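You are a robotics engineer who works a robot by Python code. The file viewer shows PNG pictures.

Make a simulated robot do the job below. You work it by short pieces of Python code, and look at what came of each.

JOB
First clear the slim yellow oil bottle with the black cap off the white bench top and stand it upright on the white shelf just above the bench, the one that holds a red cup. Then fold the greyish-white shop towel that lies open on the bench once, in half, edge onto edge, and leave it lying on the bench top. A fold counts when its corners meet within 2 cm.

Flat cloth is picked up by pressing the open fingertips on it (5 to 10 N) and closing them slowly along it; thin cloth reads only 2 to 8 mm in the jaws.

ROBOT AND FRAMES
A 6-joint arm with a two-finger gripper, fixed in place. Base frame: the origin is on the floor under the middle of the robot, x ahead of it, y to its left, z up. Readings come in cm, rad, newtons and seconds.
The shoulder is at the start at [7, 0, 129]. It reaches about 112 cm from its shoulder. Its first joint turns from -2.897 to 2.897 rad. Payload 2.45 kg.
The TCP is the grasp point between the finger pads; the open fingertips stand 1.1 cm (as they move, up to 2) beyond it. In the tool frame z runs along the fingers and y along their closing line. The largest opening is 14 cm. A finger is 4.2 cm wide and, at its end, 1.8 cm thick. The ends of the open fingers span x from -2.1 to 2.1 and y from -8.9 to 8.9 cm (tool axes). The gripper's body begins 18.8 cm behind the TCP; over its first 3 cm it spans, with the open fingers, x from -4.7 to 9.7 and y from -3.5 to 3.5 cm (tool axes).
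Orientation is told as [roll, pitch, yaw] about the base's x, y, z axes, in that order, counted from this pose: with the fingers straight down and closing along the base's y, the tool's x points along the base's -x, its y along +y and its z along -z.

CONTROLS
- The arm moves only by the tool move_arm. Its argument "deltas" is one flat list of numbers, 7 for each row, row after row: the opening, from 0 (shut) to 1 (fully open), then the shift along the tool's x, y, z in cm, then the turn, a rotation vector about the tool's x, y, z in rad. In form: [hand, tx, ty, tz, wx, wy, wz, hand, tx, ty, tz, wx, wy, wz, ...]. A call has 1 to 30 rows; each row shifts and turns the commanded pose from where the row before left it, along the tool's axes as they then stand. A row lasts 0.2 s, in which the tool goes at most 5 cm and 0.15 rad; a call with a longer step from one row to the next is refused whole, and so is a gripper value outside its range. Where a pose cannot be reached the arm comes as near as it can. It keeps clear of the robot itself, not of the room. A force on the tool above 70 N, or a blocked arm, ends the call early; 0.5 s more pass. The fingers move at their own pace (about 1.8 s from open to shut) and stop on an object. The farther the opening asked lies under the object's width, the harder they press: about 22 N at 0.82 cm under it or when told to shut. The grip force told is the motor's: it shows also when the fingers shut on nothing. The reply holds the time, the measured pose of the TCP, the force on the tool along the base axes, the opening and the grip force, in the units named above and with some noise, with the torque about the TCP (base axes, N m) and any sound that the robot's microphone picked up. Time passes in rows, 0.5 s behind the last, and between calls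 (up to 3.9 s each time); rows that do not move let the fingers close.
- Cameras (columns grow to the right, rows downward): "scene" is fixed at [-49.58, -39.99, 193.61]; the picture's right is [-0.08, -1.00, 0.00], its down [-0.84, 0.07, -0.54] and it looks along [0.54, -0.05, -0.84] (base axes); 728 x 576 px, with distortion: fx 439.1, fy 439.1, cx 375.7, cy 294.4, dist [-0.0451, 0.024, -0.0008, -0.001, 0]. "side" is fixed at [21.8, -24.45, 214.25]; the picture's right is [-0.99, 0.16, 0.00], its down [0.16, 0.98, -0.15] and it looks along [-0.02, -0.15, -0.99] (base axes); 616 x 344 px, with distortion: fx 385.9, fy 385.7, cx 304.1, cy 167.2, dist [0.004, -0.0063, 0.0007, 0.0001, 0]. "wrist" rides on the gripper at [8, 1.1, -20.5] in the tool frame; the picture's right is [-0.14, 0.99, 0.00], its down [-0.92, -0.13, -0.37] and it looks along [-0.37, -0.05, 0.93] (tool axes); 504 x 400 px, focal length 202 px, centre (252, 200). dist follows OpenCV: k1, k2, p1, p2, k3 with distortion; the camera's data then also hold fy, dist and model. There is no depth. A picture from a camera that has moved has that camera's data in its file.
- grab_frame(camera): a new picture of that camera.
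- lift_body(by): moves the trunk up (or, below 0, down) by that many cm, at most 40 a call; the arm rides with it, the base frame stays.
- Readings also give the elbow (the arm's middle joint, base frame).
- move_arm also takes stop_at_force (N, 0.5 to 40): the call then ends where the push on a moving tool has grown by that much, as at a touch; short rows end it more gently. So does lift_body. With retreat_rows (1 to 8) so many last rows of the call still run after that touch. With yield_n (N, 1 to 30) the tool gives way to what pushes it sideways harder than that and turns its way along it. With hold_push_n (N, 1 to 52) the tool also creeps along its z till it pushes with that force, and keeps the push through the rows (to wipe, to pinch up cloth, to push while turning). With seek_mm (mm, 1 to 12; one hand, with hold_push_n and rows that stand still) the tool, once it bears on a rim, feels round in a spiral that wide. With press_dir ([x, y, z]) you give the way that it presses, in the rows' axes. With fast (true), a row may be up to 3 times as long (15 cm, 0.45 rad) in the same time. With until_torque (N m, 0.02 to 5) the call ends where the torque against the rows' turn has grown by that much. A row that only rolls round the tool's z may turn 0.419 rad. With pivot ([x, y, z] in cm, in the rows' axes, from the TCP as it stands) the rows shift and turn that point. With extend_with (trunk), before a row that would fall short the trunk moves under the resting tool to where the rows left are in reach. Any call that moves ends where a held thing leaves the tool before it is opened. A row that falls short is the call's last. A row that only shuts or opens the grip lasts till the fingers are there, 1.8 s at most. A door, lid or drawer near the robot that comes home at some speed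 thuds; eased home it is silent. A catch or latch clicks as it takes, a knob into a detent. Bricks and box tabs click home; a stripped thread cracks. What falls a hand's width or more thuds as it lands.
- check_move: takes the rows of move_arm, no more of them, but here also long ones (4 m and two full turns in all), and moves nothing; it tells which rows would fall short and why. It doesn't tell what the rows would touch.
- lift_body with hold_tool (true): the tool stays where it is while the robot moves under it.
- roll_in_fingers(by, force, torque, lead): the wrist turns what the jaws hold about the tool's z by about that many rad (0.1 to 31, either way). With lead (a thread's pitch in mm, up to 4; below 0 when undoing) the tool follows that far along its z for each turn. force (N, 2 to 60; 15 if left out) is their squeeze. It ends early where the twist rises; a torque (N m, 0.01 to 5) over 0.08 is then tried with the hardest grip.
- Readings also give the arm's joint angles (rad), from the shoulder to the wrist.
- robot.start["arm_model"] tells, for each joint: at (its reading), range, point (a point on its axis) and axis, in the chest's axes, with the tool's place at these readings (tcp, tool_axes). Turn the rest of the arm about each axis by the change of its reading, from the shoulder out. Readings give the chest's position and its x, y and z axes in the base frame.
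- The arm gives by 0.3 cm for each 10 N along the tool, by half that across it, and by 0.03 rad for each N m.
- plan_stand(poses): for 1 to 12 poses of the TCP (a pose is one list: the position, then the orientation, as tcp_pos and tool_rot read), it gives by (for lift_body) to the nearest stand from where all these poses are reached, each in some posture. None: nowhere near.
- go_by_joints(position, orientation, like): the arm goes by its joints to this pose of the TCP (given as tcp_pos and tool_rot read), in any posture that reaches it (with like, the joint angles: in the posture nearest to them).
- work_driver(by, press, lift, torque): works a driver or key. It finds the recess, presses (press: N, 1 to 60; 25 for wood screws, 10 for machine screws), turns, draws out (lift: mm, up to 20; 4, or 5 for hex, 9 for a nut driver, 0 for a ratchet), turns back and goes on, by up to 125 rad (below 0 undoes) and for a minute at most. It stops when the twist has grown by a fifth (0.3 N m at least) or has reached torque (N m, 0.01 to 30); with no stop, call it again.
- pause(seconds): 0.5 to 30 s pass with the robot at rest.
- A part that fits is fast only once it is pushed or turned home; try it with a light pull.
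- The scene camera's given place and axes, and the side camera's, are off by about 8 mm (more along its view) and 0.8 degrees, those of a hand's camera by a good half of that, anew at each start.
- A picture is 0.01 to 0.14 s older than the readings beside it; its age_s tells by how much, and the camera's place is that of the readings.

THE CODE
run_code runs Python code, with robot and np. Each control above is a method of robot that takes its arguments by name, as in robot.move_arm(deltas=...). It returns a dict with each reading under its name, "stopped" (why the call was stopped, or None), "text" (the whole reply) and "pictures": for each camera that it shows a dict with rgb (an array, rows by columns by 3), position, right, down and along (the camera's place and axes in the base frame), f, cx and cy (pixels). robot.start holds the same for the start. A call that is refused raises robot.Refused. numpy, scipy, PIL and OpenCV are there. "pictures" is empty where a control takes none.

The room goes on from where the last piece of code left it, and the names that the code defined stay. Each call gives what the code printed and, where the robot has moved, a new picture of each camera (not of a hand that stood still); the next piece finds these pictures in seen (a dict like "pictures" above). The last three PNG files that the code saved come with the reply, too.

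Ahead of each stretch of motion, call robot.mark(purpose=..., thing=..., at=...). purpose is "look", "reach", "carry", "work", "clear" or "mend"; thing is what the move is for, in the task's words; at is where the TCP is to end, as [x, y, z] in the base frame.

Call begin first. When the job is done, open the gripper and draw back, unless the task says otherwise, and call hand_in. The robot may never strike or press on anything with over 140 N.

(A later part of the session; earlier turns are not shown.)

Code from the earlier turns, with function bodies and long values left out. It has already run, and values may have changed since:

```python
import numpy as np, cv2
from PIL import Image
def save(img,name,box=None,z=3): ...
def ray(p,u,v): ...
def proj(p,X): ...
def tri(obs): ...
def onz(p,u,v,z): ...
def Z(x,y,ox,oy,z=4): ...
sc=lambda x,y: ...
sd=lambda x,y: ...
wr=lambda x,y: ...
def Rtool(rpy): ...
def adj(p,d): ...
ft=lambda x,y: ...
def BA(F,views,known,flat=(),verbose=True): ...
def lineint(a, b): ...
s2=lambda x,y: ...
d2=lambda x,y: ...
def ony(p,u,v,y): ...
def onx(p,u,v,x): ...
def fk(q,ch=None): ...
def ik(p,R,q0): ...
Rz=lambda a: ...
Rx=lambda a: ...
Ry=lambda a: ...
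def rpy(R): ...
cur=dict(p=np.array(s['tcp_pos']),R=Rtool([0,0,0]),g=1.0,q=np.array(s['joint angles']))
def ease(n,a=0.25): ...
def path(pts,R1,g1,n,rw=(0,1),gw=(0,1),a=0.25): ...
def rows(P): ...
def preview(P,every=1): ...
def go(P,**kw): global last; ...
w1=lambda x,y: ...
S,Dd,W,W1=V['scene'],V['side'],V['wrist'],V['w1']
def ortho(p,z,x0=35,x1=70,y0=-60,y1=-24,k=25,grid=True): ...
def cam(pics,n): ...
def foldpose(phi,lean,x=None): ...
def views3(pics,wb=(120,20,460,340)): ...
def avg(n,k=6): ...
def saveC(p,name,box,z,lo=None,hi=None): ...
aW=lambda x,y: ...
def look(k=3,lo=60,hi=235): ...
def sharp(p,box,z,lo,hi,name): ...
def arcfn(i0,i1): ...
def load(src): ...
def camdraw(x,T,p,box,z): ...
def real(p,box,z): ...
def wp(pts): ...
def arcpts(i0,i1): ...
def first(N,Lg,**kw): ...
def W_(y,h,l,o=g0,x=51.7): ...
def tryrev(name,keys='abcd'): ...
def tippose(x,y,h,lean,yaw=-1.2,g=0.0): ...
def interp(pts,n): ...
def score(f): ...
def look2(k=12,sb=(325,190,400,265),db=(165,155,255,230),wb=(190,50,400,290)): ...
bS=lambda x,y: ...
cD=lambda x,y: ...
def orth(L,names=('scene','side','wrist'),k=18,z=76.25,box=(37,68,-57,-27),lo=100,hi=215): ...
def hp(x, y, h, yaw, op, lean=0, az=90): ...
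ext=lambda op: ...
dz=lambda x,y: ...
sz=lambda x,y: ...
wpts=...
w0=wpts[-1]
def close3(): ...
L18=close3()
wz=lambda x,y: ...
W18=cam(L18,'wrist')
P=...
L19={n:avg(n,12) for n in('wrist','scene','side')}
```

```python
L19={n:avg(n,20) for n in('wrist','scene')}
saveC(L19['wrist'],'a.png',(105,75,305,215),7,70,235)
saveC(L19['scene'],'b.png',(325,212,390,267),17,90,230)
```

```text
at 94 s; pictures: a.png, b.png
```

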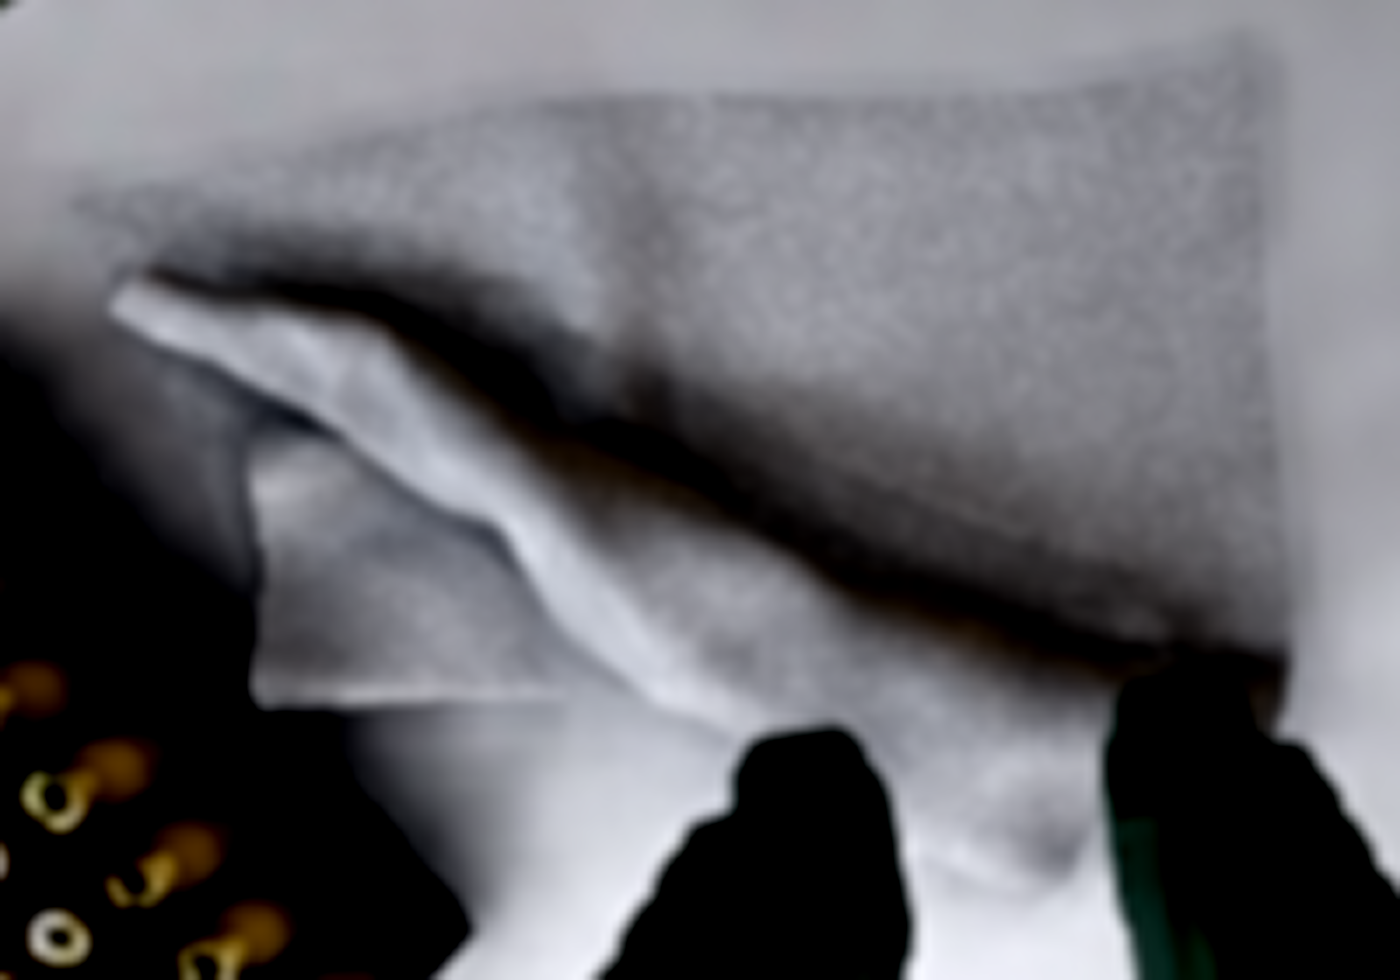

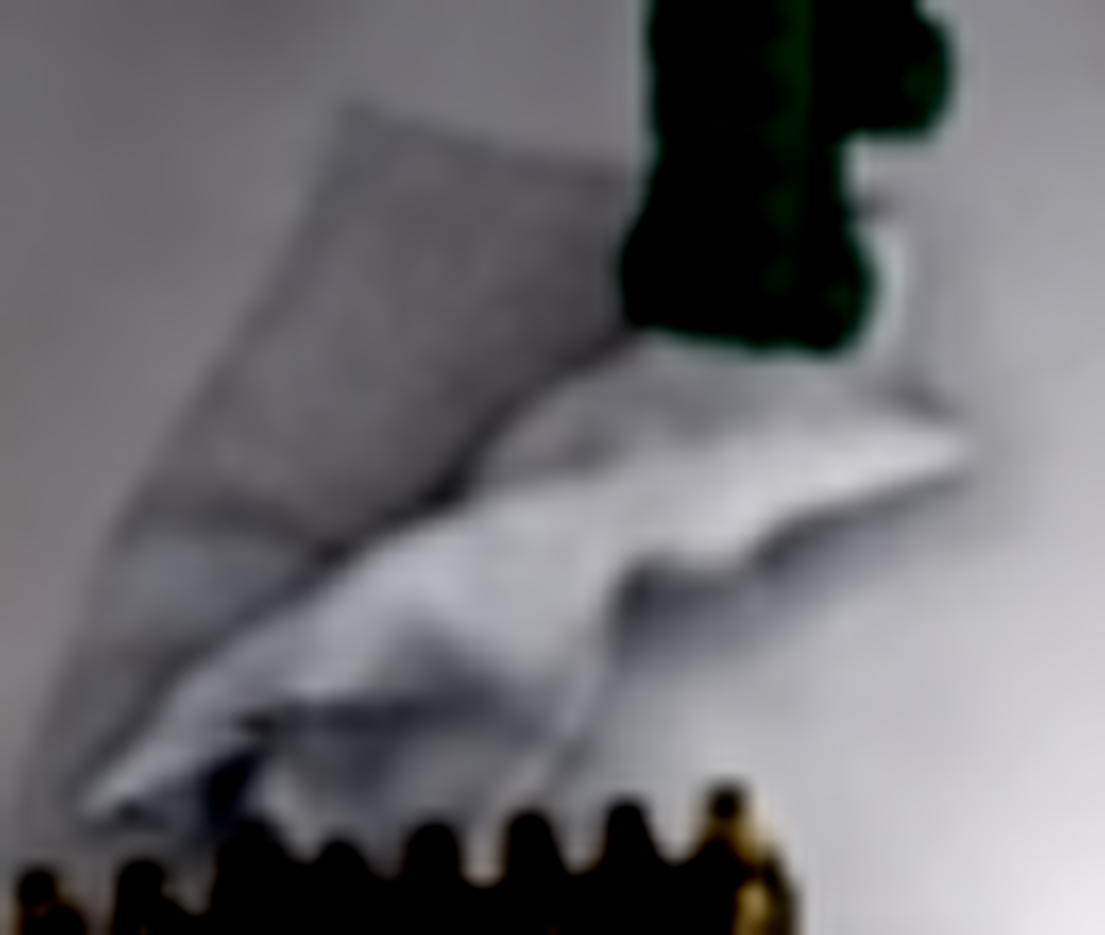

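```python
W19=cam(L19,'wrist');wz=lambda x,y:Z(x,y,105,75,7);sz=lambda x,y:Z(x,y,325,212,17)
# small re-aim of the wrist view on the flat front corner
print('F2',onz(W19,*wz(1255,28),76.3),onz(S,*sz(345,97),76.3))
print('F1',onz(W19,*wz(68,203),76.3))
for n,a,b in[('near tip',(112,300),(80,815)),('far end',(1040,895),(975,452)),('kink',(255,470),(265,770)),('top',(560,620),(520,490)),('top2',(660,705),(650,470))]:
    print(n,tri([(W19,*wz(*a)),(S,*sz(*b))]))
print('L18 far end',tri([(S,*proj(S,[48.9,-51.0,76.25])[0]),(Dd,*proj(Dd,[49.1,-51.2,76.25])[0])]))
print('L17 far end',tri([(S,*proj(S,[51.7,-52.6,76.25])[0]),(Dd,*proj(Dd,[51.8,-53,76.25])[0])]))
```

```text
F2 [ 59.33488923 -38.08897818  76.3       ] [ 59.76744606 -39.02086059  76.3       ]
F1 [ 38.92674682 -30.44963176  76.3       ]
near tip (array([ 39.59982116, -32.86008002,  78.38080857]), [array([0.9, 1.4]), array([-0.5, -0.1])])
far end (array([ 48.41408019, -51.07847885,  76.79256483]), [array([1.2, 1.4]), array([-0.7,  0.3])])
kink (array([ 40.12259271, -36.41122993,  78.73089104]), [array([1.2, 1.9]), array([-0.8, -0.1])])
top (array([ 44.44370151, -41.42846743,  81.40669275]), [array([2.7, 4.1]), array([-1.7,  0.1])])
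top2 (array([ 44.9874773 , -43.74682099,  80.99886936]), [array([3.8, 5.6]), array([-2.4,  0.4])])
L18 far end (array([ 49.12015758, -51.12360008,  76.03765077]), [array([ 0.3, -0.1]), array([0.1, 0.3])])
L17 far end (array([ 51.75408054, -52.78807355,  76.27460911]), [array([ 0.5, -0.2]), array([0.2, 0.5])])
at 94 s; pictures: none, as the robot has not moved
```

```python
robot.mark(purpose='reach',thing='shop towel, far rear corner',at=[49.0,-49.4,78.1])
P=[hp(*v) for v in interp([[49.8,-47.5,7,-110,3.3],[49.2,-49.1,4.2,-104,3.7],[49.05,-49.45,1.8,-102,3.7]],5)]
r=go(P)
L20={n:avg(n,10) for n in('wrist','scene')}
saveC(L20['wrist'],'a.png',(180,110,330,240),7,60,225)
```

```text
clock: 95.2
tcp_pos: [48.82, -49.45, 79.68]
tool_rot: [-0.004, 0.0, -1.782]
wrist_force: [-0.7, 0.3, -0.5]
moment: [-0.04, -0.05, 0.0]
opening: 3.68
gripper_force: 0.0
joint angles: [0.866, 1.18, 0.0, 1.365, -0.003, 0.602, 0.918]
elbow: [32.93, -30.27, 141.35]
joints allow a turn about the tool's z of: [2.094, -3.84]
trunk travel left (down, up): [-10.0, 13.0]
chest position: [3.96, 0.11, 129.03]
chest axes: [[1.0, 0.0, 0.0001], [0.0, 1.0, -0.0001], [-0.0001, 0.0001, 1.0]]
cmd [ 49.05 -49.45  79.95] [ 0.    0.   -1.78]
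at 95 s; pictures: scene, wrist, side, a.png
```

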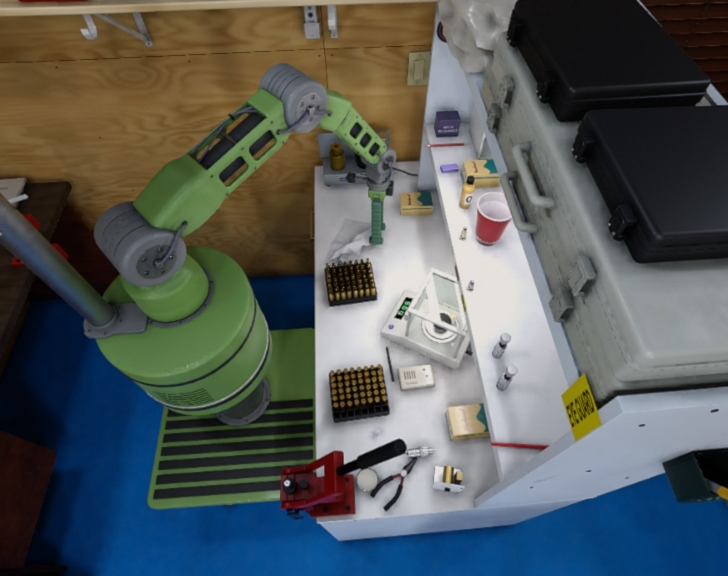

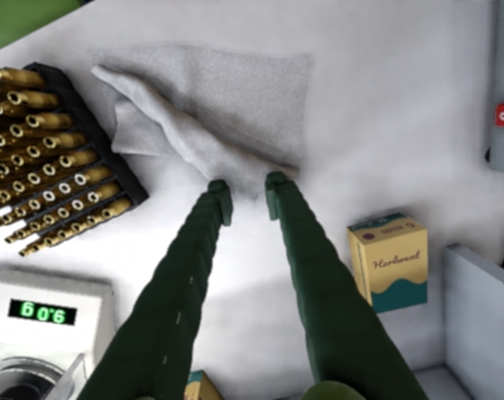

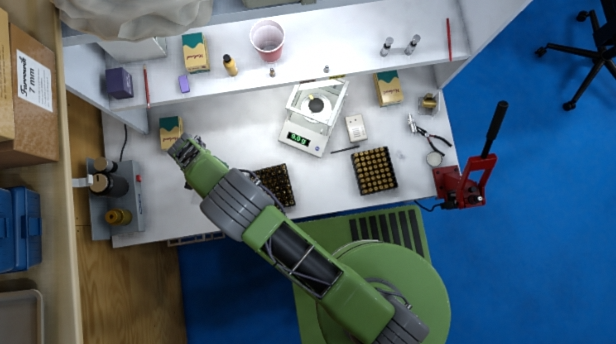

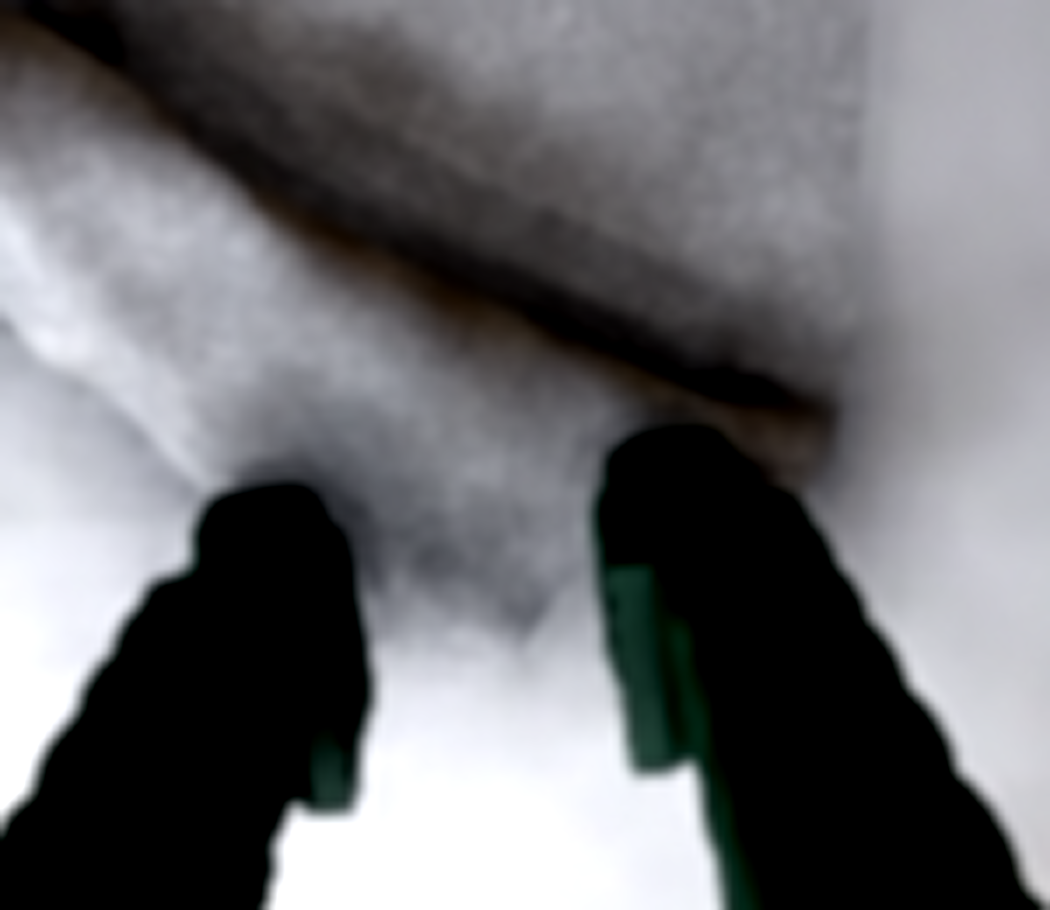

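```python
print(onz(cam(L20,'wrist'),255,201.2,76.3))
pp=(49.05,-49.3,0.8,-102)
robot.mark(purpose='work',thing='shop towel, far rear corner',at=[49.0,-49.3,78.1])
r=go([hp(*pp,3.7)])
P=[hp(*pp,3.7)]*5+[hp(*pp,g) for g in [3.1,2.5,1.9,1.3,0.8,0.4,0,0]]
r=go(P,hold_push_n=6)
L21={n:avg(n,12) for n in('wrist','scene')}
saveC(L21['wrist'],'b.png',(80,30,330,230),4,50,225)
Image.fromarray(orth(L21,names=('scene','wrist'),k=24,box=(33,65,-57,-27),lo=(110,80),hi=(225,225))).save('a.png')
```

```text
[ 49.03641256 -50.88272462  76.3       ]
clock: 95.9
tcp_pos: [48.92, -49.21, 78.77]
tool_rot: [-0.004, 0.0, -1.782]
wrist_force: [0.8, 0.2, 1.3]
moment: [0.02, 0.0, 0.0]
opening: 3.68
gripper_force: 0.1
joint angles: [0.866, 1.197, 0.0, 1.356, -0.003, 0.592, 0.92]
elbow: [32.91, -30.84, 140.69]
joints allow a turn about the tool's z of: [2.094, -3.84]
trunk travel left (down, up): [-10.0, 13.0]
chest position: [3.95, 0.12, 129.03]
chest axes: [[1.0, 0.0, 0.0003], [0.0, 1.0, -0.0002], [-0.0003, 0.0002, 1.0]]
cmd [ 49.05 -49.3   78.95] [ 0.    0.   -1.78]
clock: 114.6
tcp_pos: [48.98, -49.34, 78.21]
tool_rot: [-0.002, -0.002, -1.78]
wrist_force: [2.0, -1.5, 5.7]
mean force: [-0.52, 0.18, 5.77]
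moment: [0.03, 0.02, 0.03]
opening: 0.25
gripper_force: 7.7
joint angles: [0.864, 1.211, 0.0, 1.347, -0.005, 0.585, 0.922]
elbow: [33.06, -30.67, 140.11]
joints allow a turn about the tool's z of: [2.094, -3.84]
trunk travel left (down, up): [-10.0, 13.0]
chest position: [3.96, 0.11, 129.03]
chest axes: [[1.0, 0.0, 0.0002], [0.0, 1.0, -0.0002], [-0.0002, 0.0002, 1.0]]
cmd [ 48.98 -49.34  78.21] [ 0.    0.   -1.78]
at 115 s; pictures: scene, wrist, side, b.png, a.png
```

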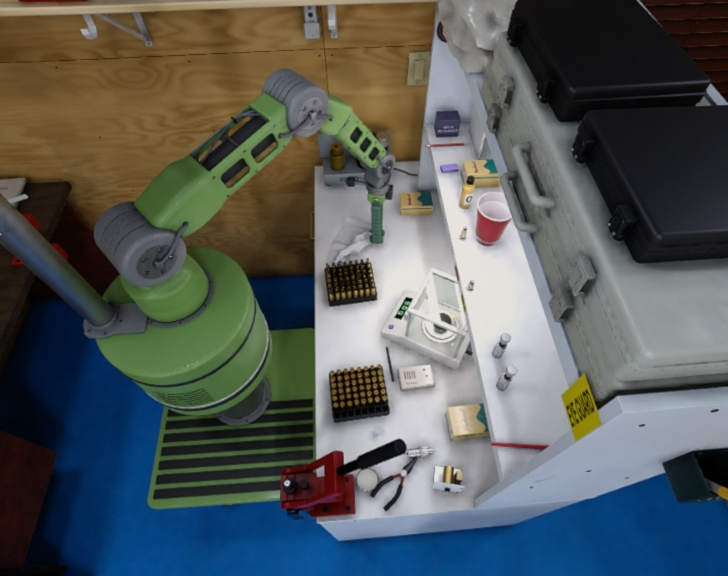

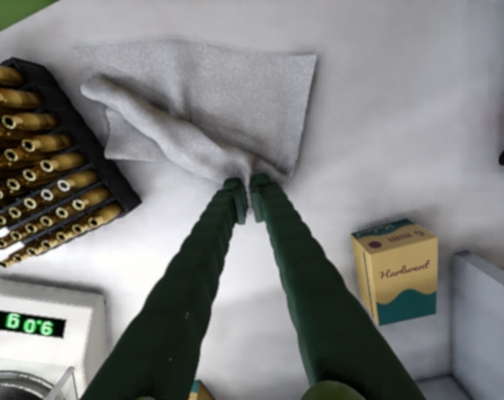

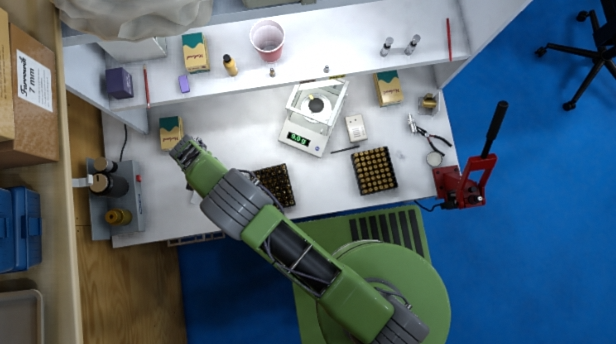

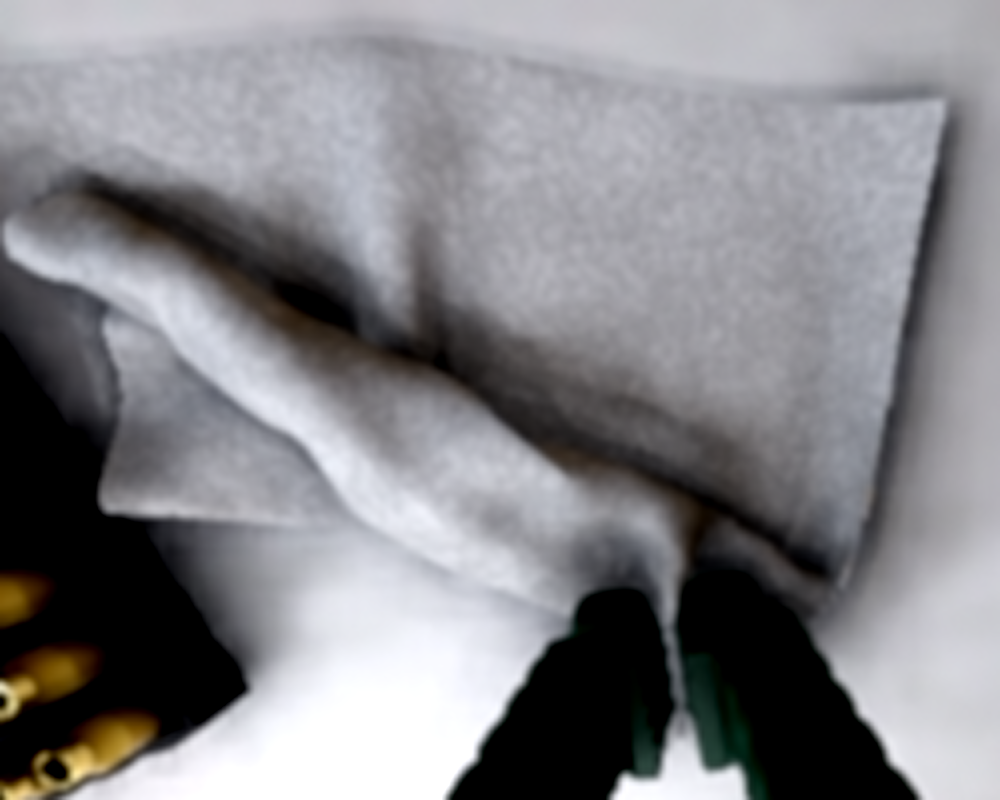

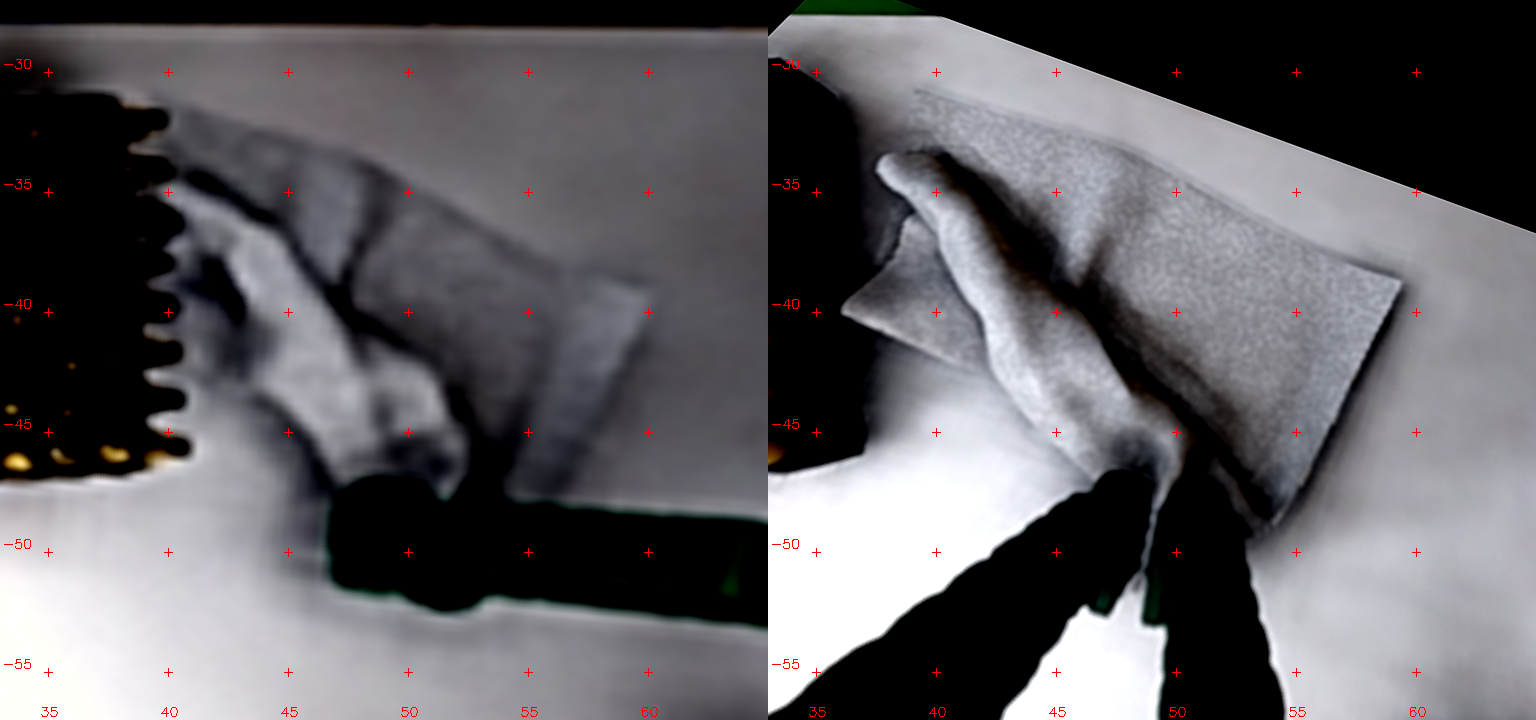

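```python
cur['p']=np.array([49.05,-49.3,78.05])
wp2=[[49.05,-49.3,0,-102,0],[49.6,-48.7,2.9,-100,7],[50.9,-47.2,5.3,-95,20],[52.4,-45.4,6.4,-88,35],[53.8,-43.9,6.1,-81,50],[54.7,-42.9,5.1,-74,64],[55.1,-42.4,4.2,-70,73]]
PC=[hp(x,y,h,yw,0,ln,65) for x,y,h,yw,ln in interp(wp2,20)]
q=preview(PC,4)
p_,R_,_=PC[-1]
print([(p_+R_@v).round(1) for v in([9.7,3.5,-18.8],[9.7,-3.5,-18.8],[10,3.5,-22],[2.1,2.7,1.3],[2.1,-2.7,1.3])])
ck=robot.check_move(deltas=rows(PC))['text'];print(ck)
```

```text
max step 1.05 0.089
0 [ 49.2 -49.2  79.1] q [ 0.85  1.19  1.37 -0.05  0.57  0.96] el [ 33. -30. 141.] wr [ 50. -48. 111.] cam [ 52. -41.  99.] 0.0
4 [ 50.4 -47.6  82.3] q [ 0.73  1.1   1.5  -0.45  0.52  1.37] el [ 36. -26. 144.] wr [ 53. -41. 114.] cam [ 54. -36. 101.] 0.0
8 [ 52.4 -45.   84.1] q [ 0.53  1.11  1.55 -0.95  0.67  1.87] el [ 41. -20. 144.] wr [ 59. -30. 112.] cam [ 57. -29.  98.] 0.0
12 [ 54.3 -42.7  83.6] q [ 0.35  1.27  1.42 -1.14  0.97  2.01] el [ 45. -14. 138.] wr [ 64. -21. 105.] cam [ 60. -23.  92.] 0.0
16 [ 55.5 -41.2  82. ] q [ 0.24  1.5   1.18 -1.2   1.27  1.94] el [ 48. -10. 128.] wr [ 68. -15.  95.] cam [ 61. -20.  85.] 0.0
19 [ 55.9 -40.7  80.9] q [ 0.21  1.64  0.99 -1.23  1.42  1.86] el [ 47.  -8. 122.] wr [ 69. -13.  90.] cam [ 61. -19.  81.] 0.0
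[array([ 60.7, -20. ,  77.5]), array([ 55.6, -19.3,  82.2]), array([ 61.8, -17.1,  78.2]), array([ 56.2, -41.1,  77.3]), array([ 52.3, -40.5,  81. ])]
every row is in reach
at 115 s; pictures: scene, wrist, side
```

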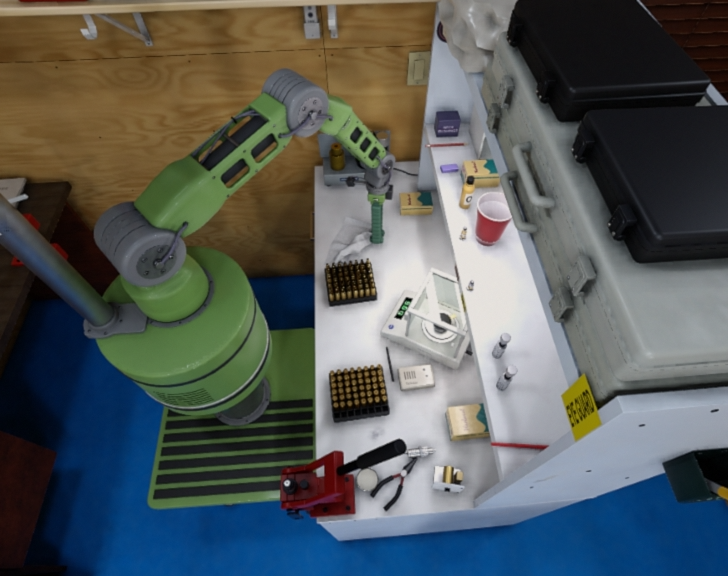

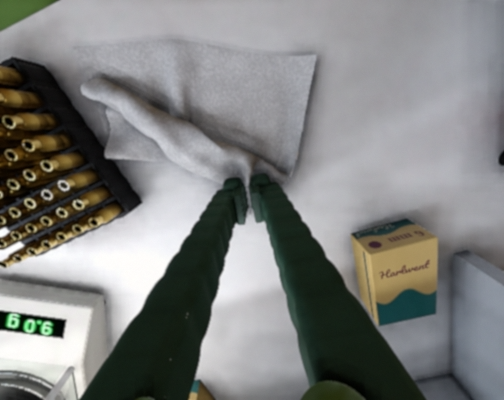

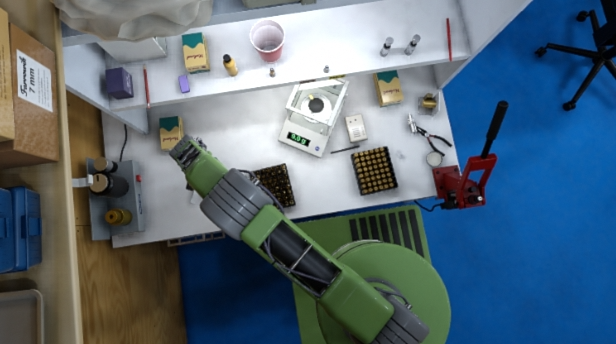

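```python
robot.mark(purpose='work',thing='shop towel, far rear corner',at=PC[-1][0].round(1).tolist())
r=go(PC)
def view2(k=14,wb=(170,110,350,290)):
    L={n:avg(n,k) for n in('wrist','scene','side')}
    saveC(L['wrist'],'b.png',wb,4,30,225)
    Image.fromarray(orth(L,names=('scene','side'),k=25,box=(33,66,-54,-27),lo=(100,80),hi=(225,230))).save('a.png')
    return L
L22=view2()
```

```text
clock: 119.0
tcp_pos: [55.8, -40.66, 80.68]
tool_rot: [-1.169, -0.742, -0.723]
wrist_force: [-0.6, -1.3, 0.8]
moment: [-0.03, -0.02, 0.0]
opening: 0.25
gripper_force: 6.9
joint angles: [0.208, 1.653, 0.0, 0.981, -1.225, 1.426, 1.855]
elbow: [47.45, -8.57, 121.6]
joints allow a turn about the tool's z of: [1.047, -4.887]
trunk travel left (down, up): [-10.0, 13.0]
chest position: [4.01, 0.08, 129.03]
chest axes: [[1.0, 0.0, -0.0002], [0.0, 1.0, 0.0], [0.0002, 0.0, 1.0]]
cmd [ 55.91 -40.67  80.93] [-1.163 -0.743 -0.721]
at 126 s; pictures: scene, wrist, side, b.png, a.png
```

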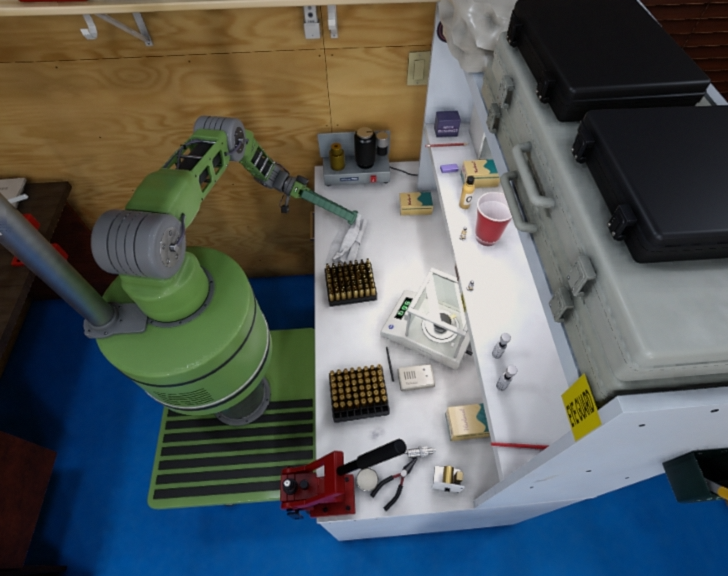

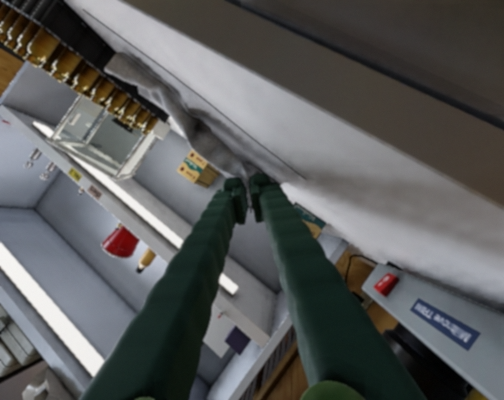

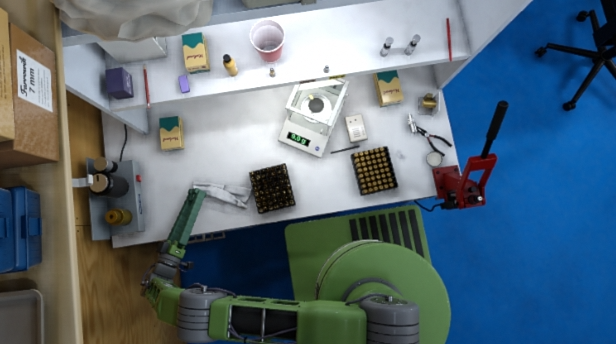

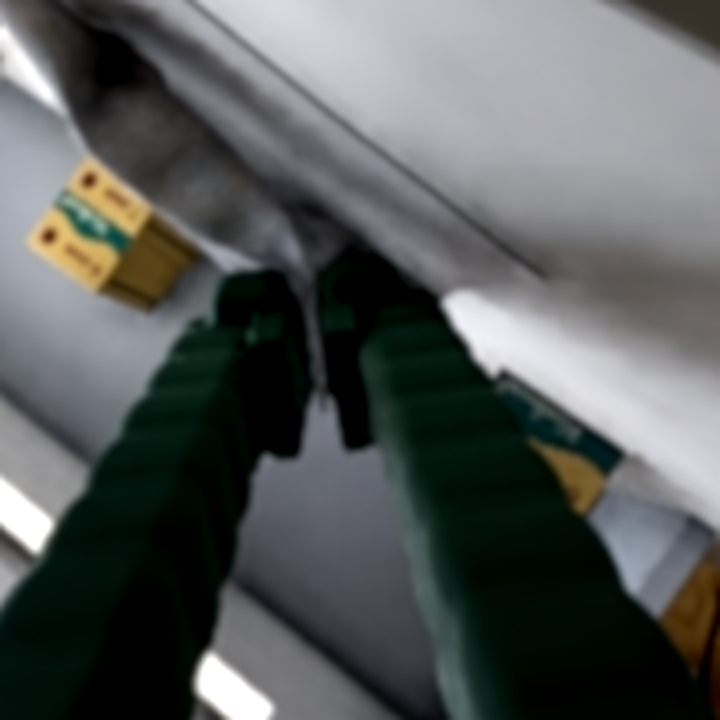

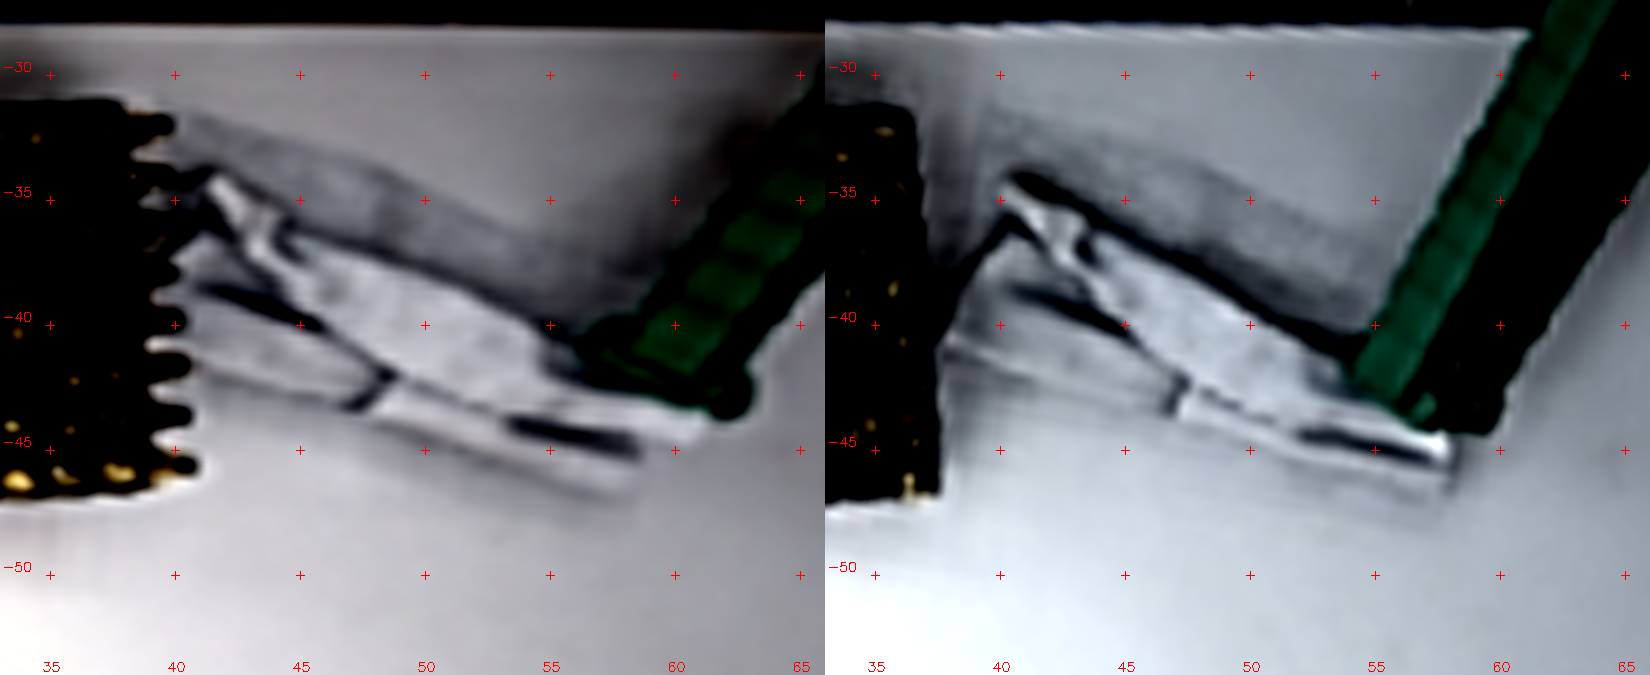

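```python
robot.mark(purpose='clear',thing='shop towel, far rear corner',at=[58,-34,86])
P=[hp(55.0,-42.35,4.5,-70,1.2,73,65),hp(54.85,-42.3,4.9,-70,2.2,73,65),hp(54.85,-42.3,4.9,-70,2.2,73,65)]
P+=[hp(x,y,h,yw,o,ln,65) for x,y,h,yw,o,ln in interp([[54.85,-42.3,4.9,-70,2.2,73],[55.9,-39.8,5.3,-70,2.6,72],[56.9,-37.6,6.8,-68,2.6,68],[56.8,-37.2,9.8,-62,2.6,59]],7)]
preview(P,20);r=go(P)
robot.mark(purpose='reach',thing='shop towel, its fold',at=[46.5,-47.5,79.2])
P=[hp(x,y,h,yw,o,ln,65) for x,y,h,yw,o,ln in interp([[56.8,-37.2,9.8,-62,2.6,59],[54.5,-40.5,11,-48,2,39],[50.5,-45.5,9.5,-32,1.2,18],[47.5,-48.5,6.5,-18,0.6,0]],13)]
preview(P,4);r=go(P)
L23={n:avg(n,14) for n in('wrist','scene','side')}
Image.fromarray(orth(L23,names=('scene','wrist'),k=26,box=(33,65,-53,-27),lo=(110,80),hi=(225,225))).save('a.png')
```

```text
max step 1.64 0.097
0 [ 55.8 -40.6  81.2] q [ 0.21  1.63  1.01 -1.23  1.42  1.87] el [ 47.  -8. 122.] wr [ 69. -13.  91.] cam [ 60. -19.  81.] 0.09
9 [ 57.5 -35.6  87. ] q [ 0.17  1.32  1.32 -1.08  1.22  1.71] el [ 48.  -7. 135.] wr [ 69. -11. 103.] cam [ 61. -15.  93.] 0.19
clock: 128.9
tcp_pos: [57.51, -35.69, 86.71]
tool_rot: [-0.924, -0.547, -0.809]
wrist_force: [-0.4, -0.7, 0.7]
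moment: [0.01, 0.0, -0.03]
opening: 2.64
gripper_force: 0.1
joint angles: [0.173, 1.326, 0.0, 1.325, -1.082, 1.215, 1.716]
elbow: [47.8, -7.29, 135.12]
joints allow a turn about the tool's z of: [1.222, -4.712]
trunk travel left (down, up): [-10.0, 13.0]
chest position: [4.0, 0.09, 129.03]
chest axes: [[1.0, 0.0, -0.0001], [0.0, 1.0, 0.0], [0.0001, 0.0, 1.0]]
cmd [ 57.52 -35.65  86.98] [-0.926 -0.542 -0.807]
max step 1.81 0.109
0 [ 57.1 -36.3  87.6] q [ 0.21  1.25  1.4  -1.07  1.13  1.63] el [ 47.  -8. 138.] wr [ 68. -13. 106.] cam [ 60. -16.  95.] 0.18
4 [ 54.5 -40.1  88.7] q [ 0.4   1.05  1.59 -0.96  0.8   1.19] el [ 42. -15. 146.] wr [ 62. -23. 115.] cam [ 54. -23. 103.] 0.13
8 [ 50.5 -45.3  87.4] q [ 0.66  0.98  1.61 -0.56  0.55  0.35] el [ 36. -23. 149.] wr [ 54. -37. 118.] cam [ 47. -35. 107.] 0.08
12 [ 47.5 -48.5  84.6] q [ 0.88  1.06  1.48  0.    0.6  -0.56] el [ 31. -29. 146.] wr [ 47. -49. 117.] cam [ 40. -45. 105.] 0.04
clock: 132.3
tcp_pos: [47.37, -48.38, 84.44]
tool_rot: [-0.004, -0.003, -0.317]
wrist_force: [0.1, -0.1, 0.1]
moment: [-0.01, 0.02, 0.01]
opening: 0.63
gripper_force: 0.3
joint angles: [0.874, 1.054, 0.0, 1.497, -0.002, 0.585, -0.555]
elbow: [31.54, -29.18, 145.81]
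joints allow a turn about the tool's z of: [3.491, -2.443]
trunk travel left (down, up): [-10.0, 13.0]
chest position: [3.99, 0.11, 129.03]
chest axes: [[1.0, 0.0, -0.0001], [0.0, 1.0, -0.0002], [0.0001, 0.0002, 1.0]]
cmd [ 47.5  -48.5   84.65] [ 0.     0.    -0.314]
at 132 s; pictures: scene, wrist, side, a.png
```

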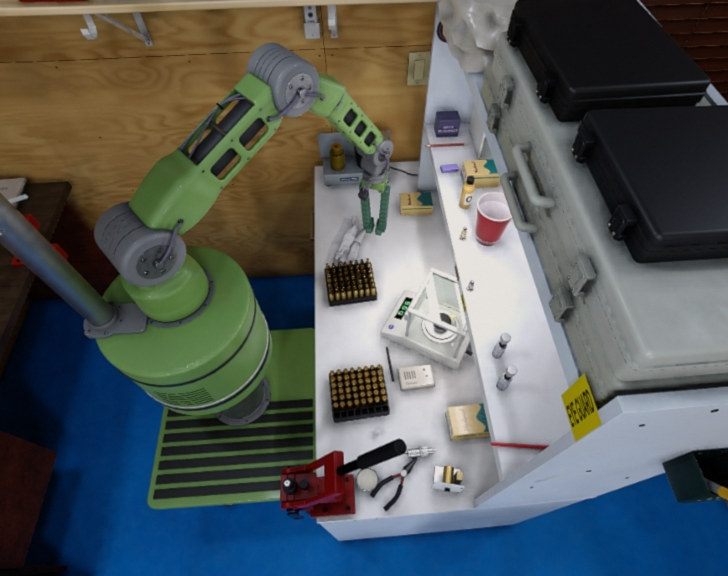

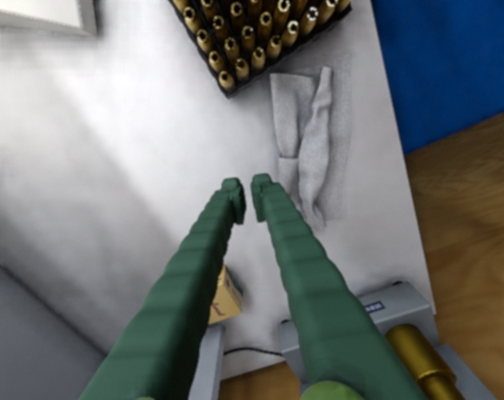

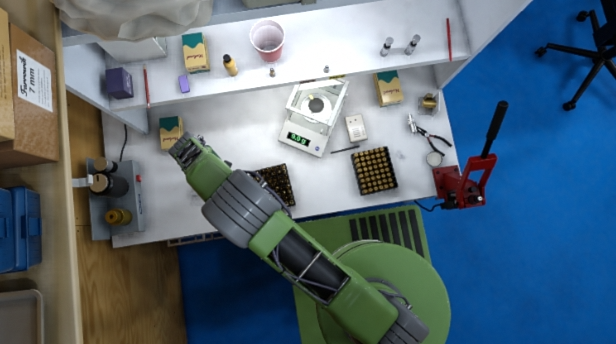

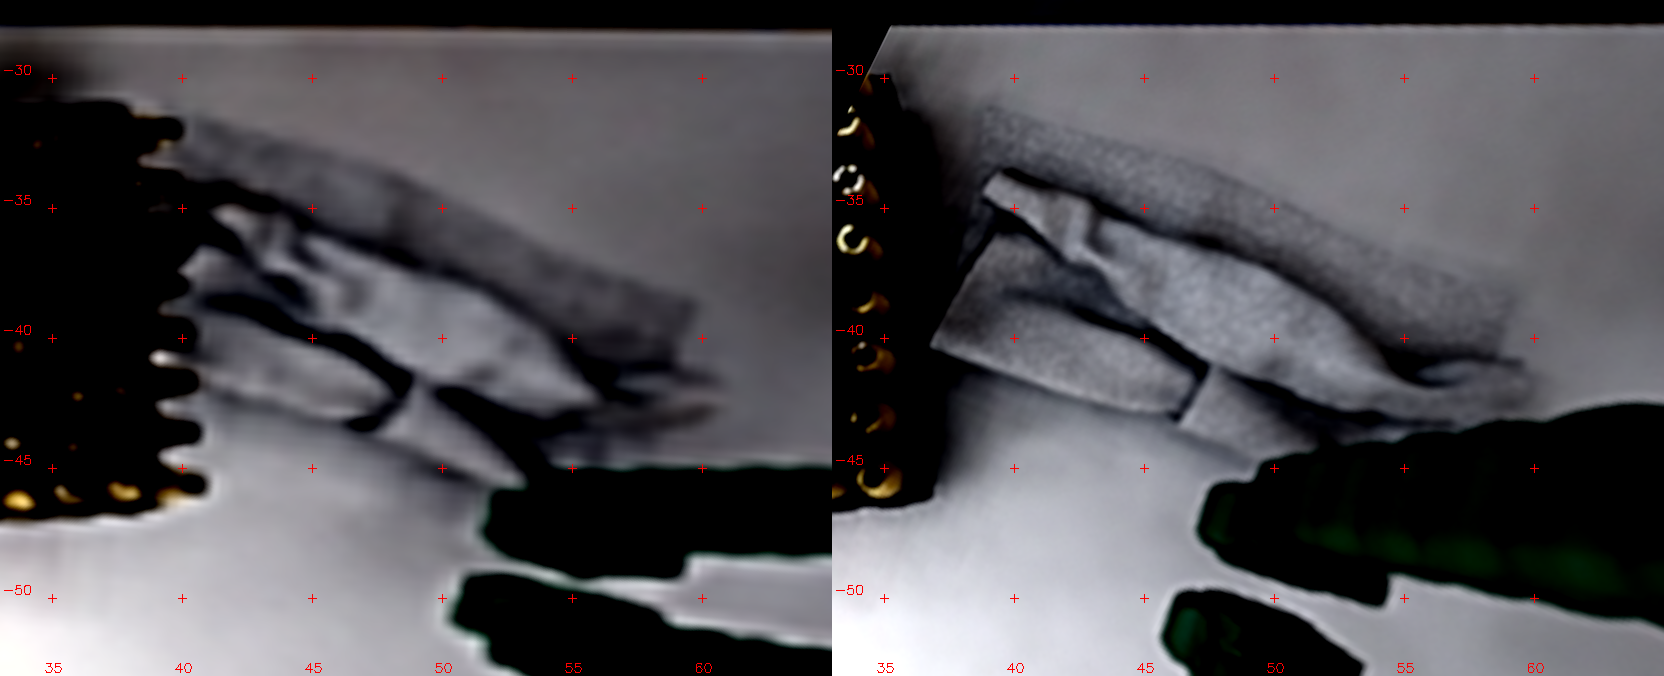

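```python
robot.mark(purpose='reach',thing='shop towel, far end of the fold',at=[56.5,-45.8,78.2])
P=[hp(*v) for v in interp([[47.5,-48.5,6.5,-18,0.6],[52,-50.3,6,-7,0.4],[56.3,-50.8,4.5,4,0.0]],7)]
r=go(P)
L24={n:avg(n,16) for n in('wrist','scene','side')}
Image.fromarray(orth(L24,names=('scene','wrist'),k=45,box=(46,64,-51,-33),lo=(110,80),hi=(205,195))).save('a.png')
print(cam(L24,'wrist')['position'])
```

```text
clock: 134.2
tcp_pos: [56.15, -50.78, 82.4]
tool_rot: [0.004, 0.003, 0.07]
wrist_force: [-1.0, 0.0, 0.7]
moment: [-0.04, 0.0, 0.0]
opening: 0.0
gripper_force: 19.3
joint angles: [0.801, 1.246, 0.0, 1.101, 0.0, 0.801, -0.867]
elbow: [35.42, -28.95, 138.21]
joints allow a turn about the tool's z of: [3.84, -2.094]
trunk travel left (down, up): [-10.0, 13.0]
chest position: [3.93, 0.1, 129.03]
chest axes: [[1.0, 0.0, 0.0004], [0.0, 1.0, -0.0001], [-0.0004, 0.0001, 1.0]]
cmd [ 56.3  -50.8   82.65] [0.   0.   0.07]
[ 48.2408164  -49.9011444  102.39922205]
at 134 s; pictures: scene, wrist, side, a.png
```

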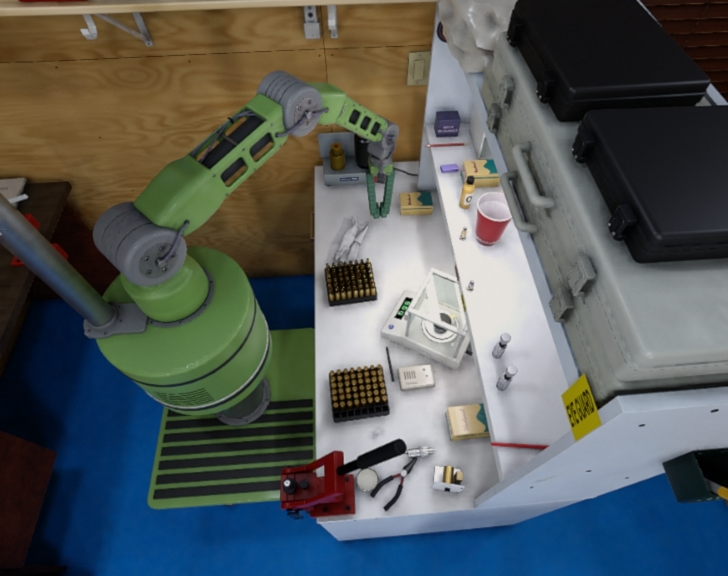

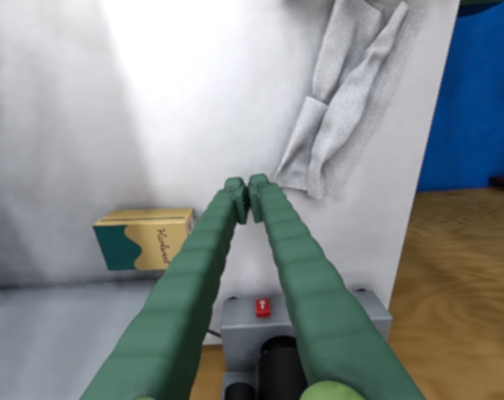

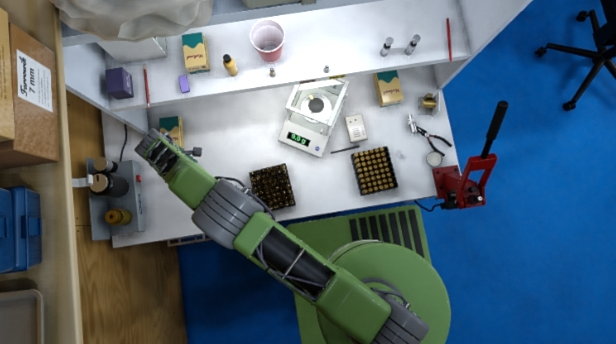

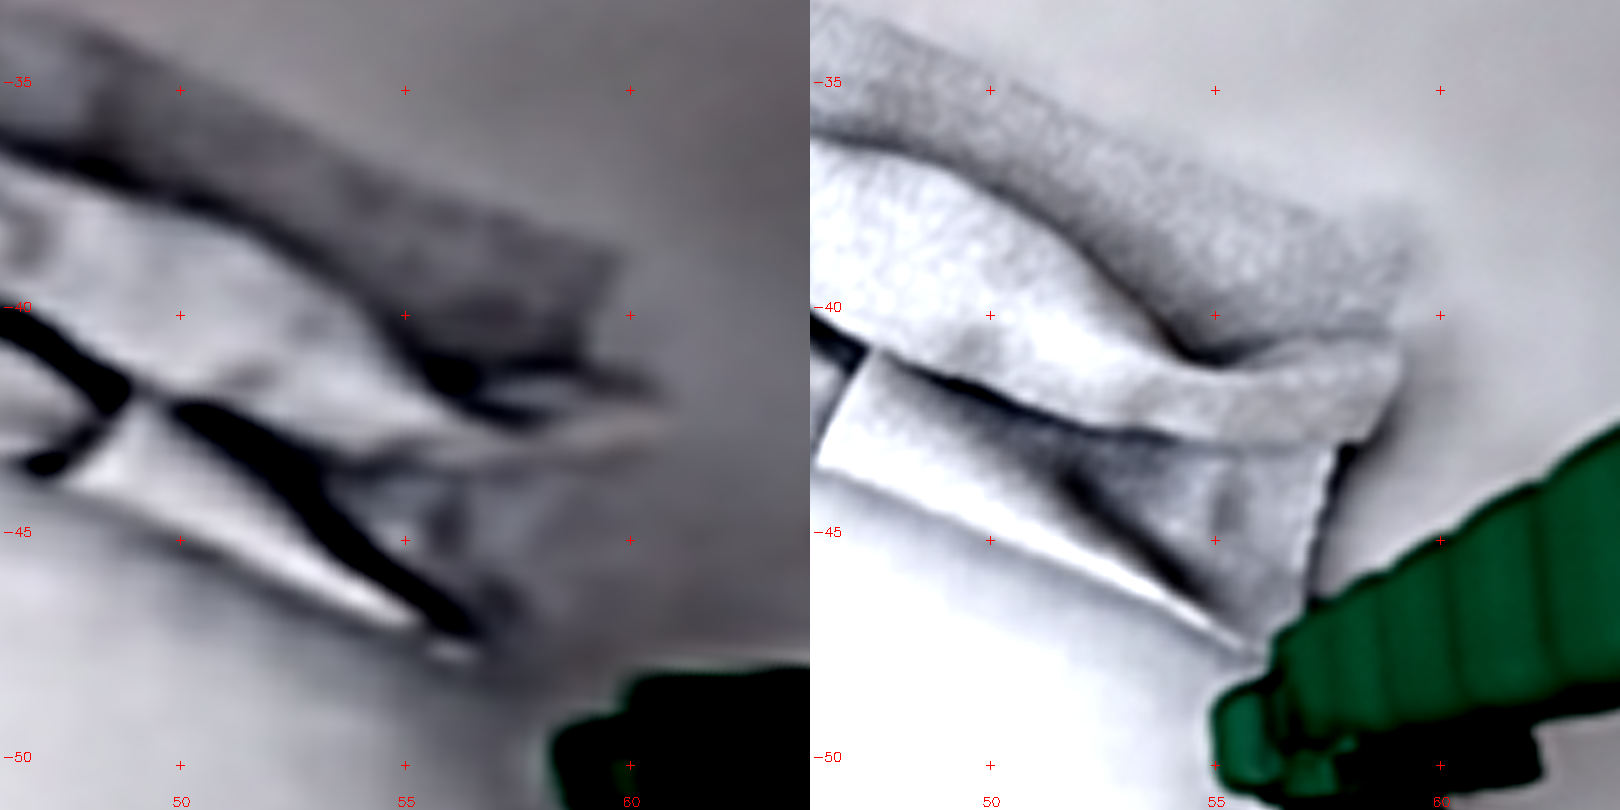

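```python
robot.mark(purpose='work',thing='shop towel, far corner',at=[55.9,-42.3,78.1])
yw=-3
P=[hp(x,y,h,a,0.0,l,267) for x,y,h,a,l in interp([[56.3,-50.8,4.5,4,0],[55.95,-48,2.9,-1,1],[55.8,-46.7,1.6,yw,1.5],[55.8,-46.0,0.85,yw,1.5]],6)]
r=go(P)
def iron(x,y,yw,op1,h=0.85,n=12,still=5,lean=1.5):
    d=Rz(yw)[:2,1];P=[hp(x,y,h,yw,0,lean,270+yw)]*still
    for i in range(1,n+1):
        o=op1*i/n;c=np.array([x,y])+d*o/2
        P.append(hp(*c,h+o/2*np.sin(np.radians(lean)),yw,o,lean,270+yw))
    return P+[P[-1]]
r=go(iron(55.8,-46.0,yw,7.4),hold_push_n=6)
L25={n:avg(n,14) for n in('wrist','scene','side')}
Image.fromarray(orth(L25,names=('scene','wrist'),k=26,box=(33,65,-53,-27),lo=(110,80),hi=(225,215))).save('a.png')
```

```text
clock: 135.6
tcp_pos: [55.71, -46.23, 78.7]
tool_rot: [0.027, 0.002, -0.05]
wrist_force: [-0.1, 0.7, 0.5]
moment: [0.02, -0.04, 0.0]
opening: 0.0
gripper_force: 19.3
joint angles: [0.768, 1.25, 0.0, 1.223, 0.03, 0.686, -0.74]
elbow: [36.21, -28.23, 138.18]
joints allow a turn about the tool's z of: [3.665, -2.269]
trunk travel left (down, up): [-10.0, 13.0]
chest position: [3.98, 0.1, 129.03]
chest axes: [[1.0, 0.0, 0.0], [0.0, 1.0, -0.0001], [0.0, 0.0001, 1.0]]
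cmd [ 55.8  -46.05  79.  ] [ 0.026  0.    -0.052]
clock: 139.7
tcp_pos: [55.81, -42.35, 78.56]
tool_rot: [0.029, -0.003, -0.052]
wrist_force: [-0.4, 1.4, 1.2]
moment: [0.02, 0.01, -0.03]
opening: 7.44
gripper_force: 0.0
joint angles: [0.726, 1.208, 0.0, 1.337, 0.038, 0.613, -0.705]
elbow: [37.32, -26.79, 140.3]
joints allow a turn about the tool's z of: [3.665, -2.269]
trunk travel left (down, up): [-10.0, 13.0]
chest position: [3.97, 0.08, 129.03]
chest axes: [[1.0, 0.0, 0.0001], [0.0, 1.0, 0.0001], [-0.0001, -0.0001, 1.0]]
cmd [ 55.81 -42.35  78.56] [ 0.026  0.    -0.052]
at 140 s; pictures: scene, wrist, side, a.png
```

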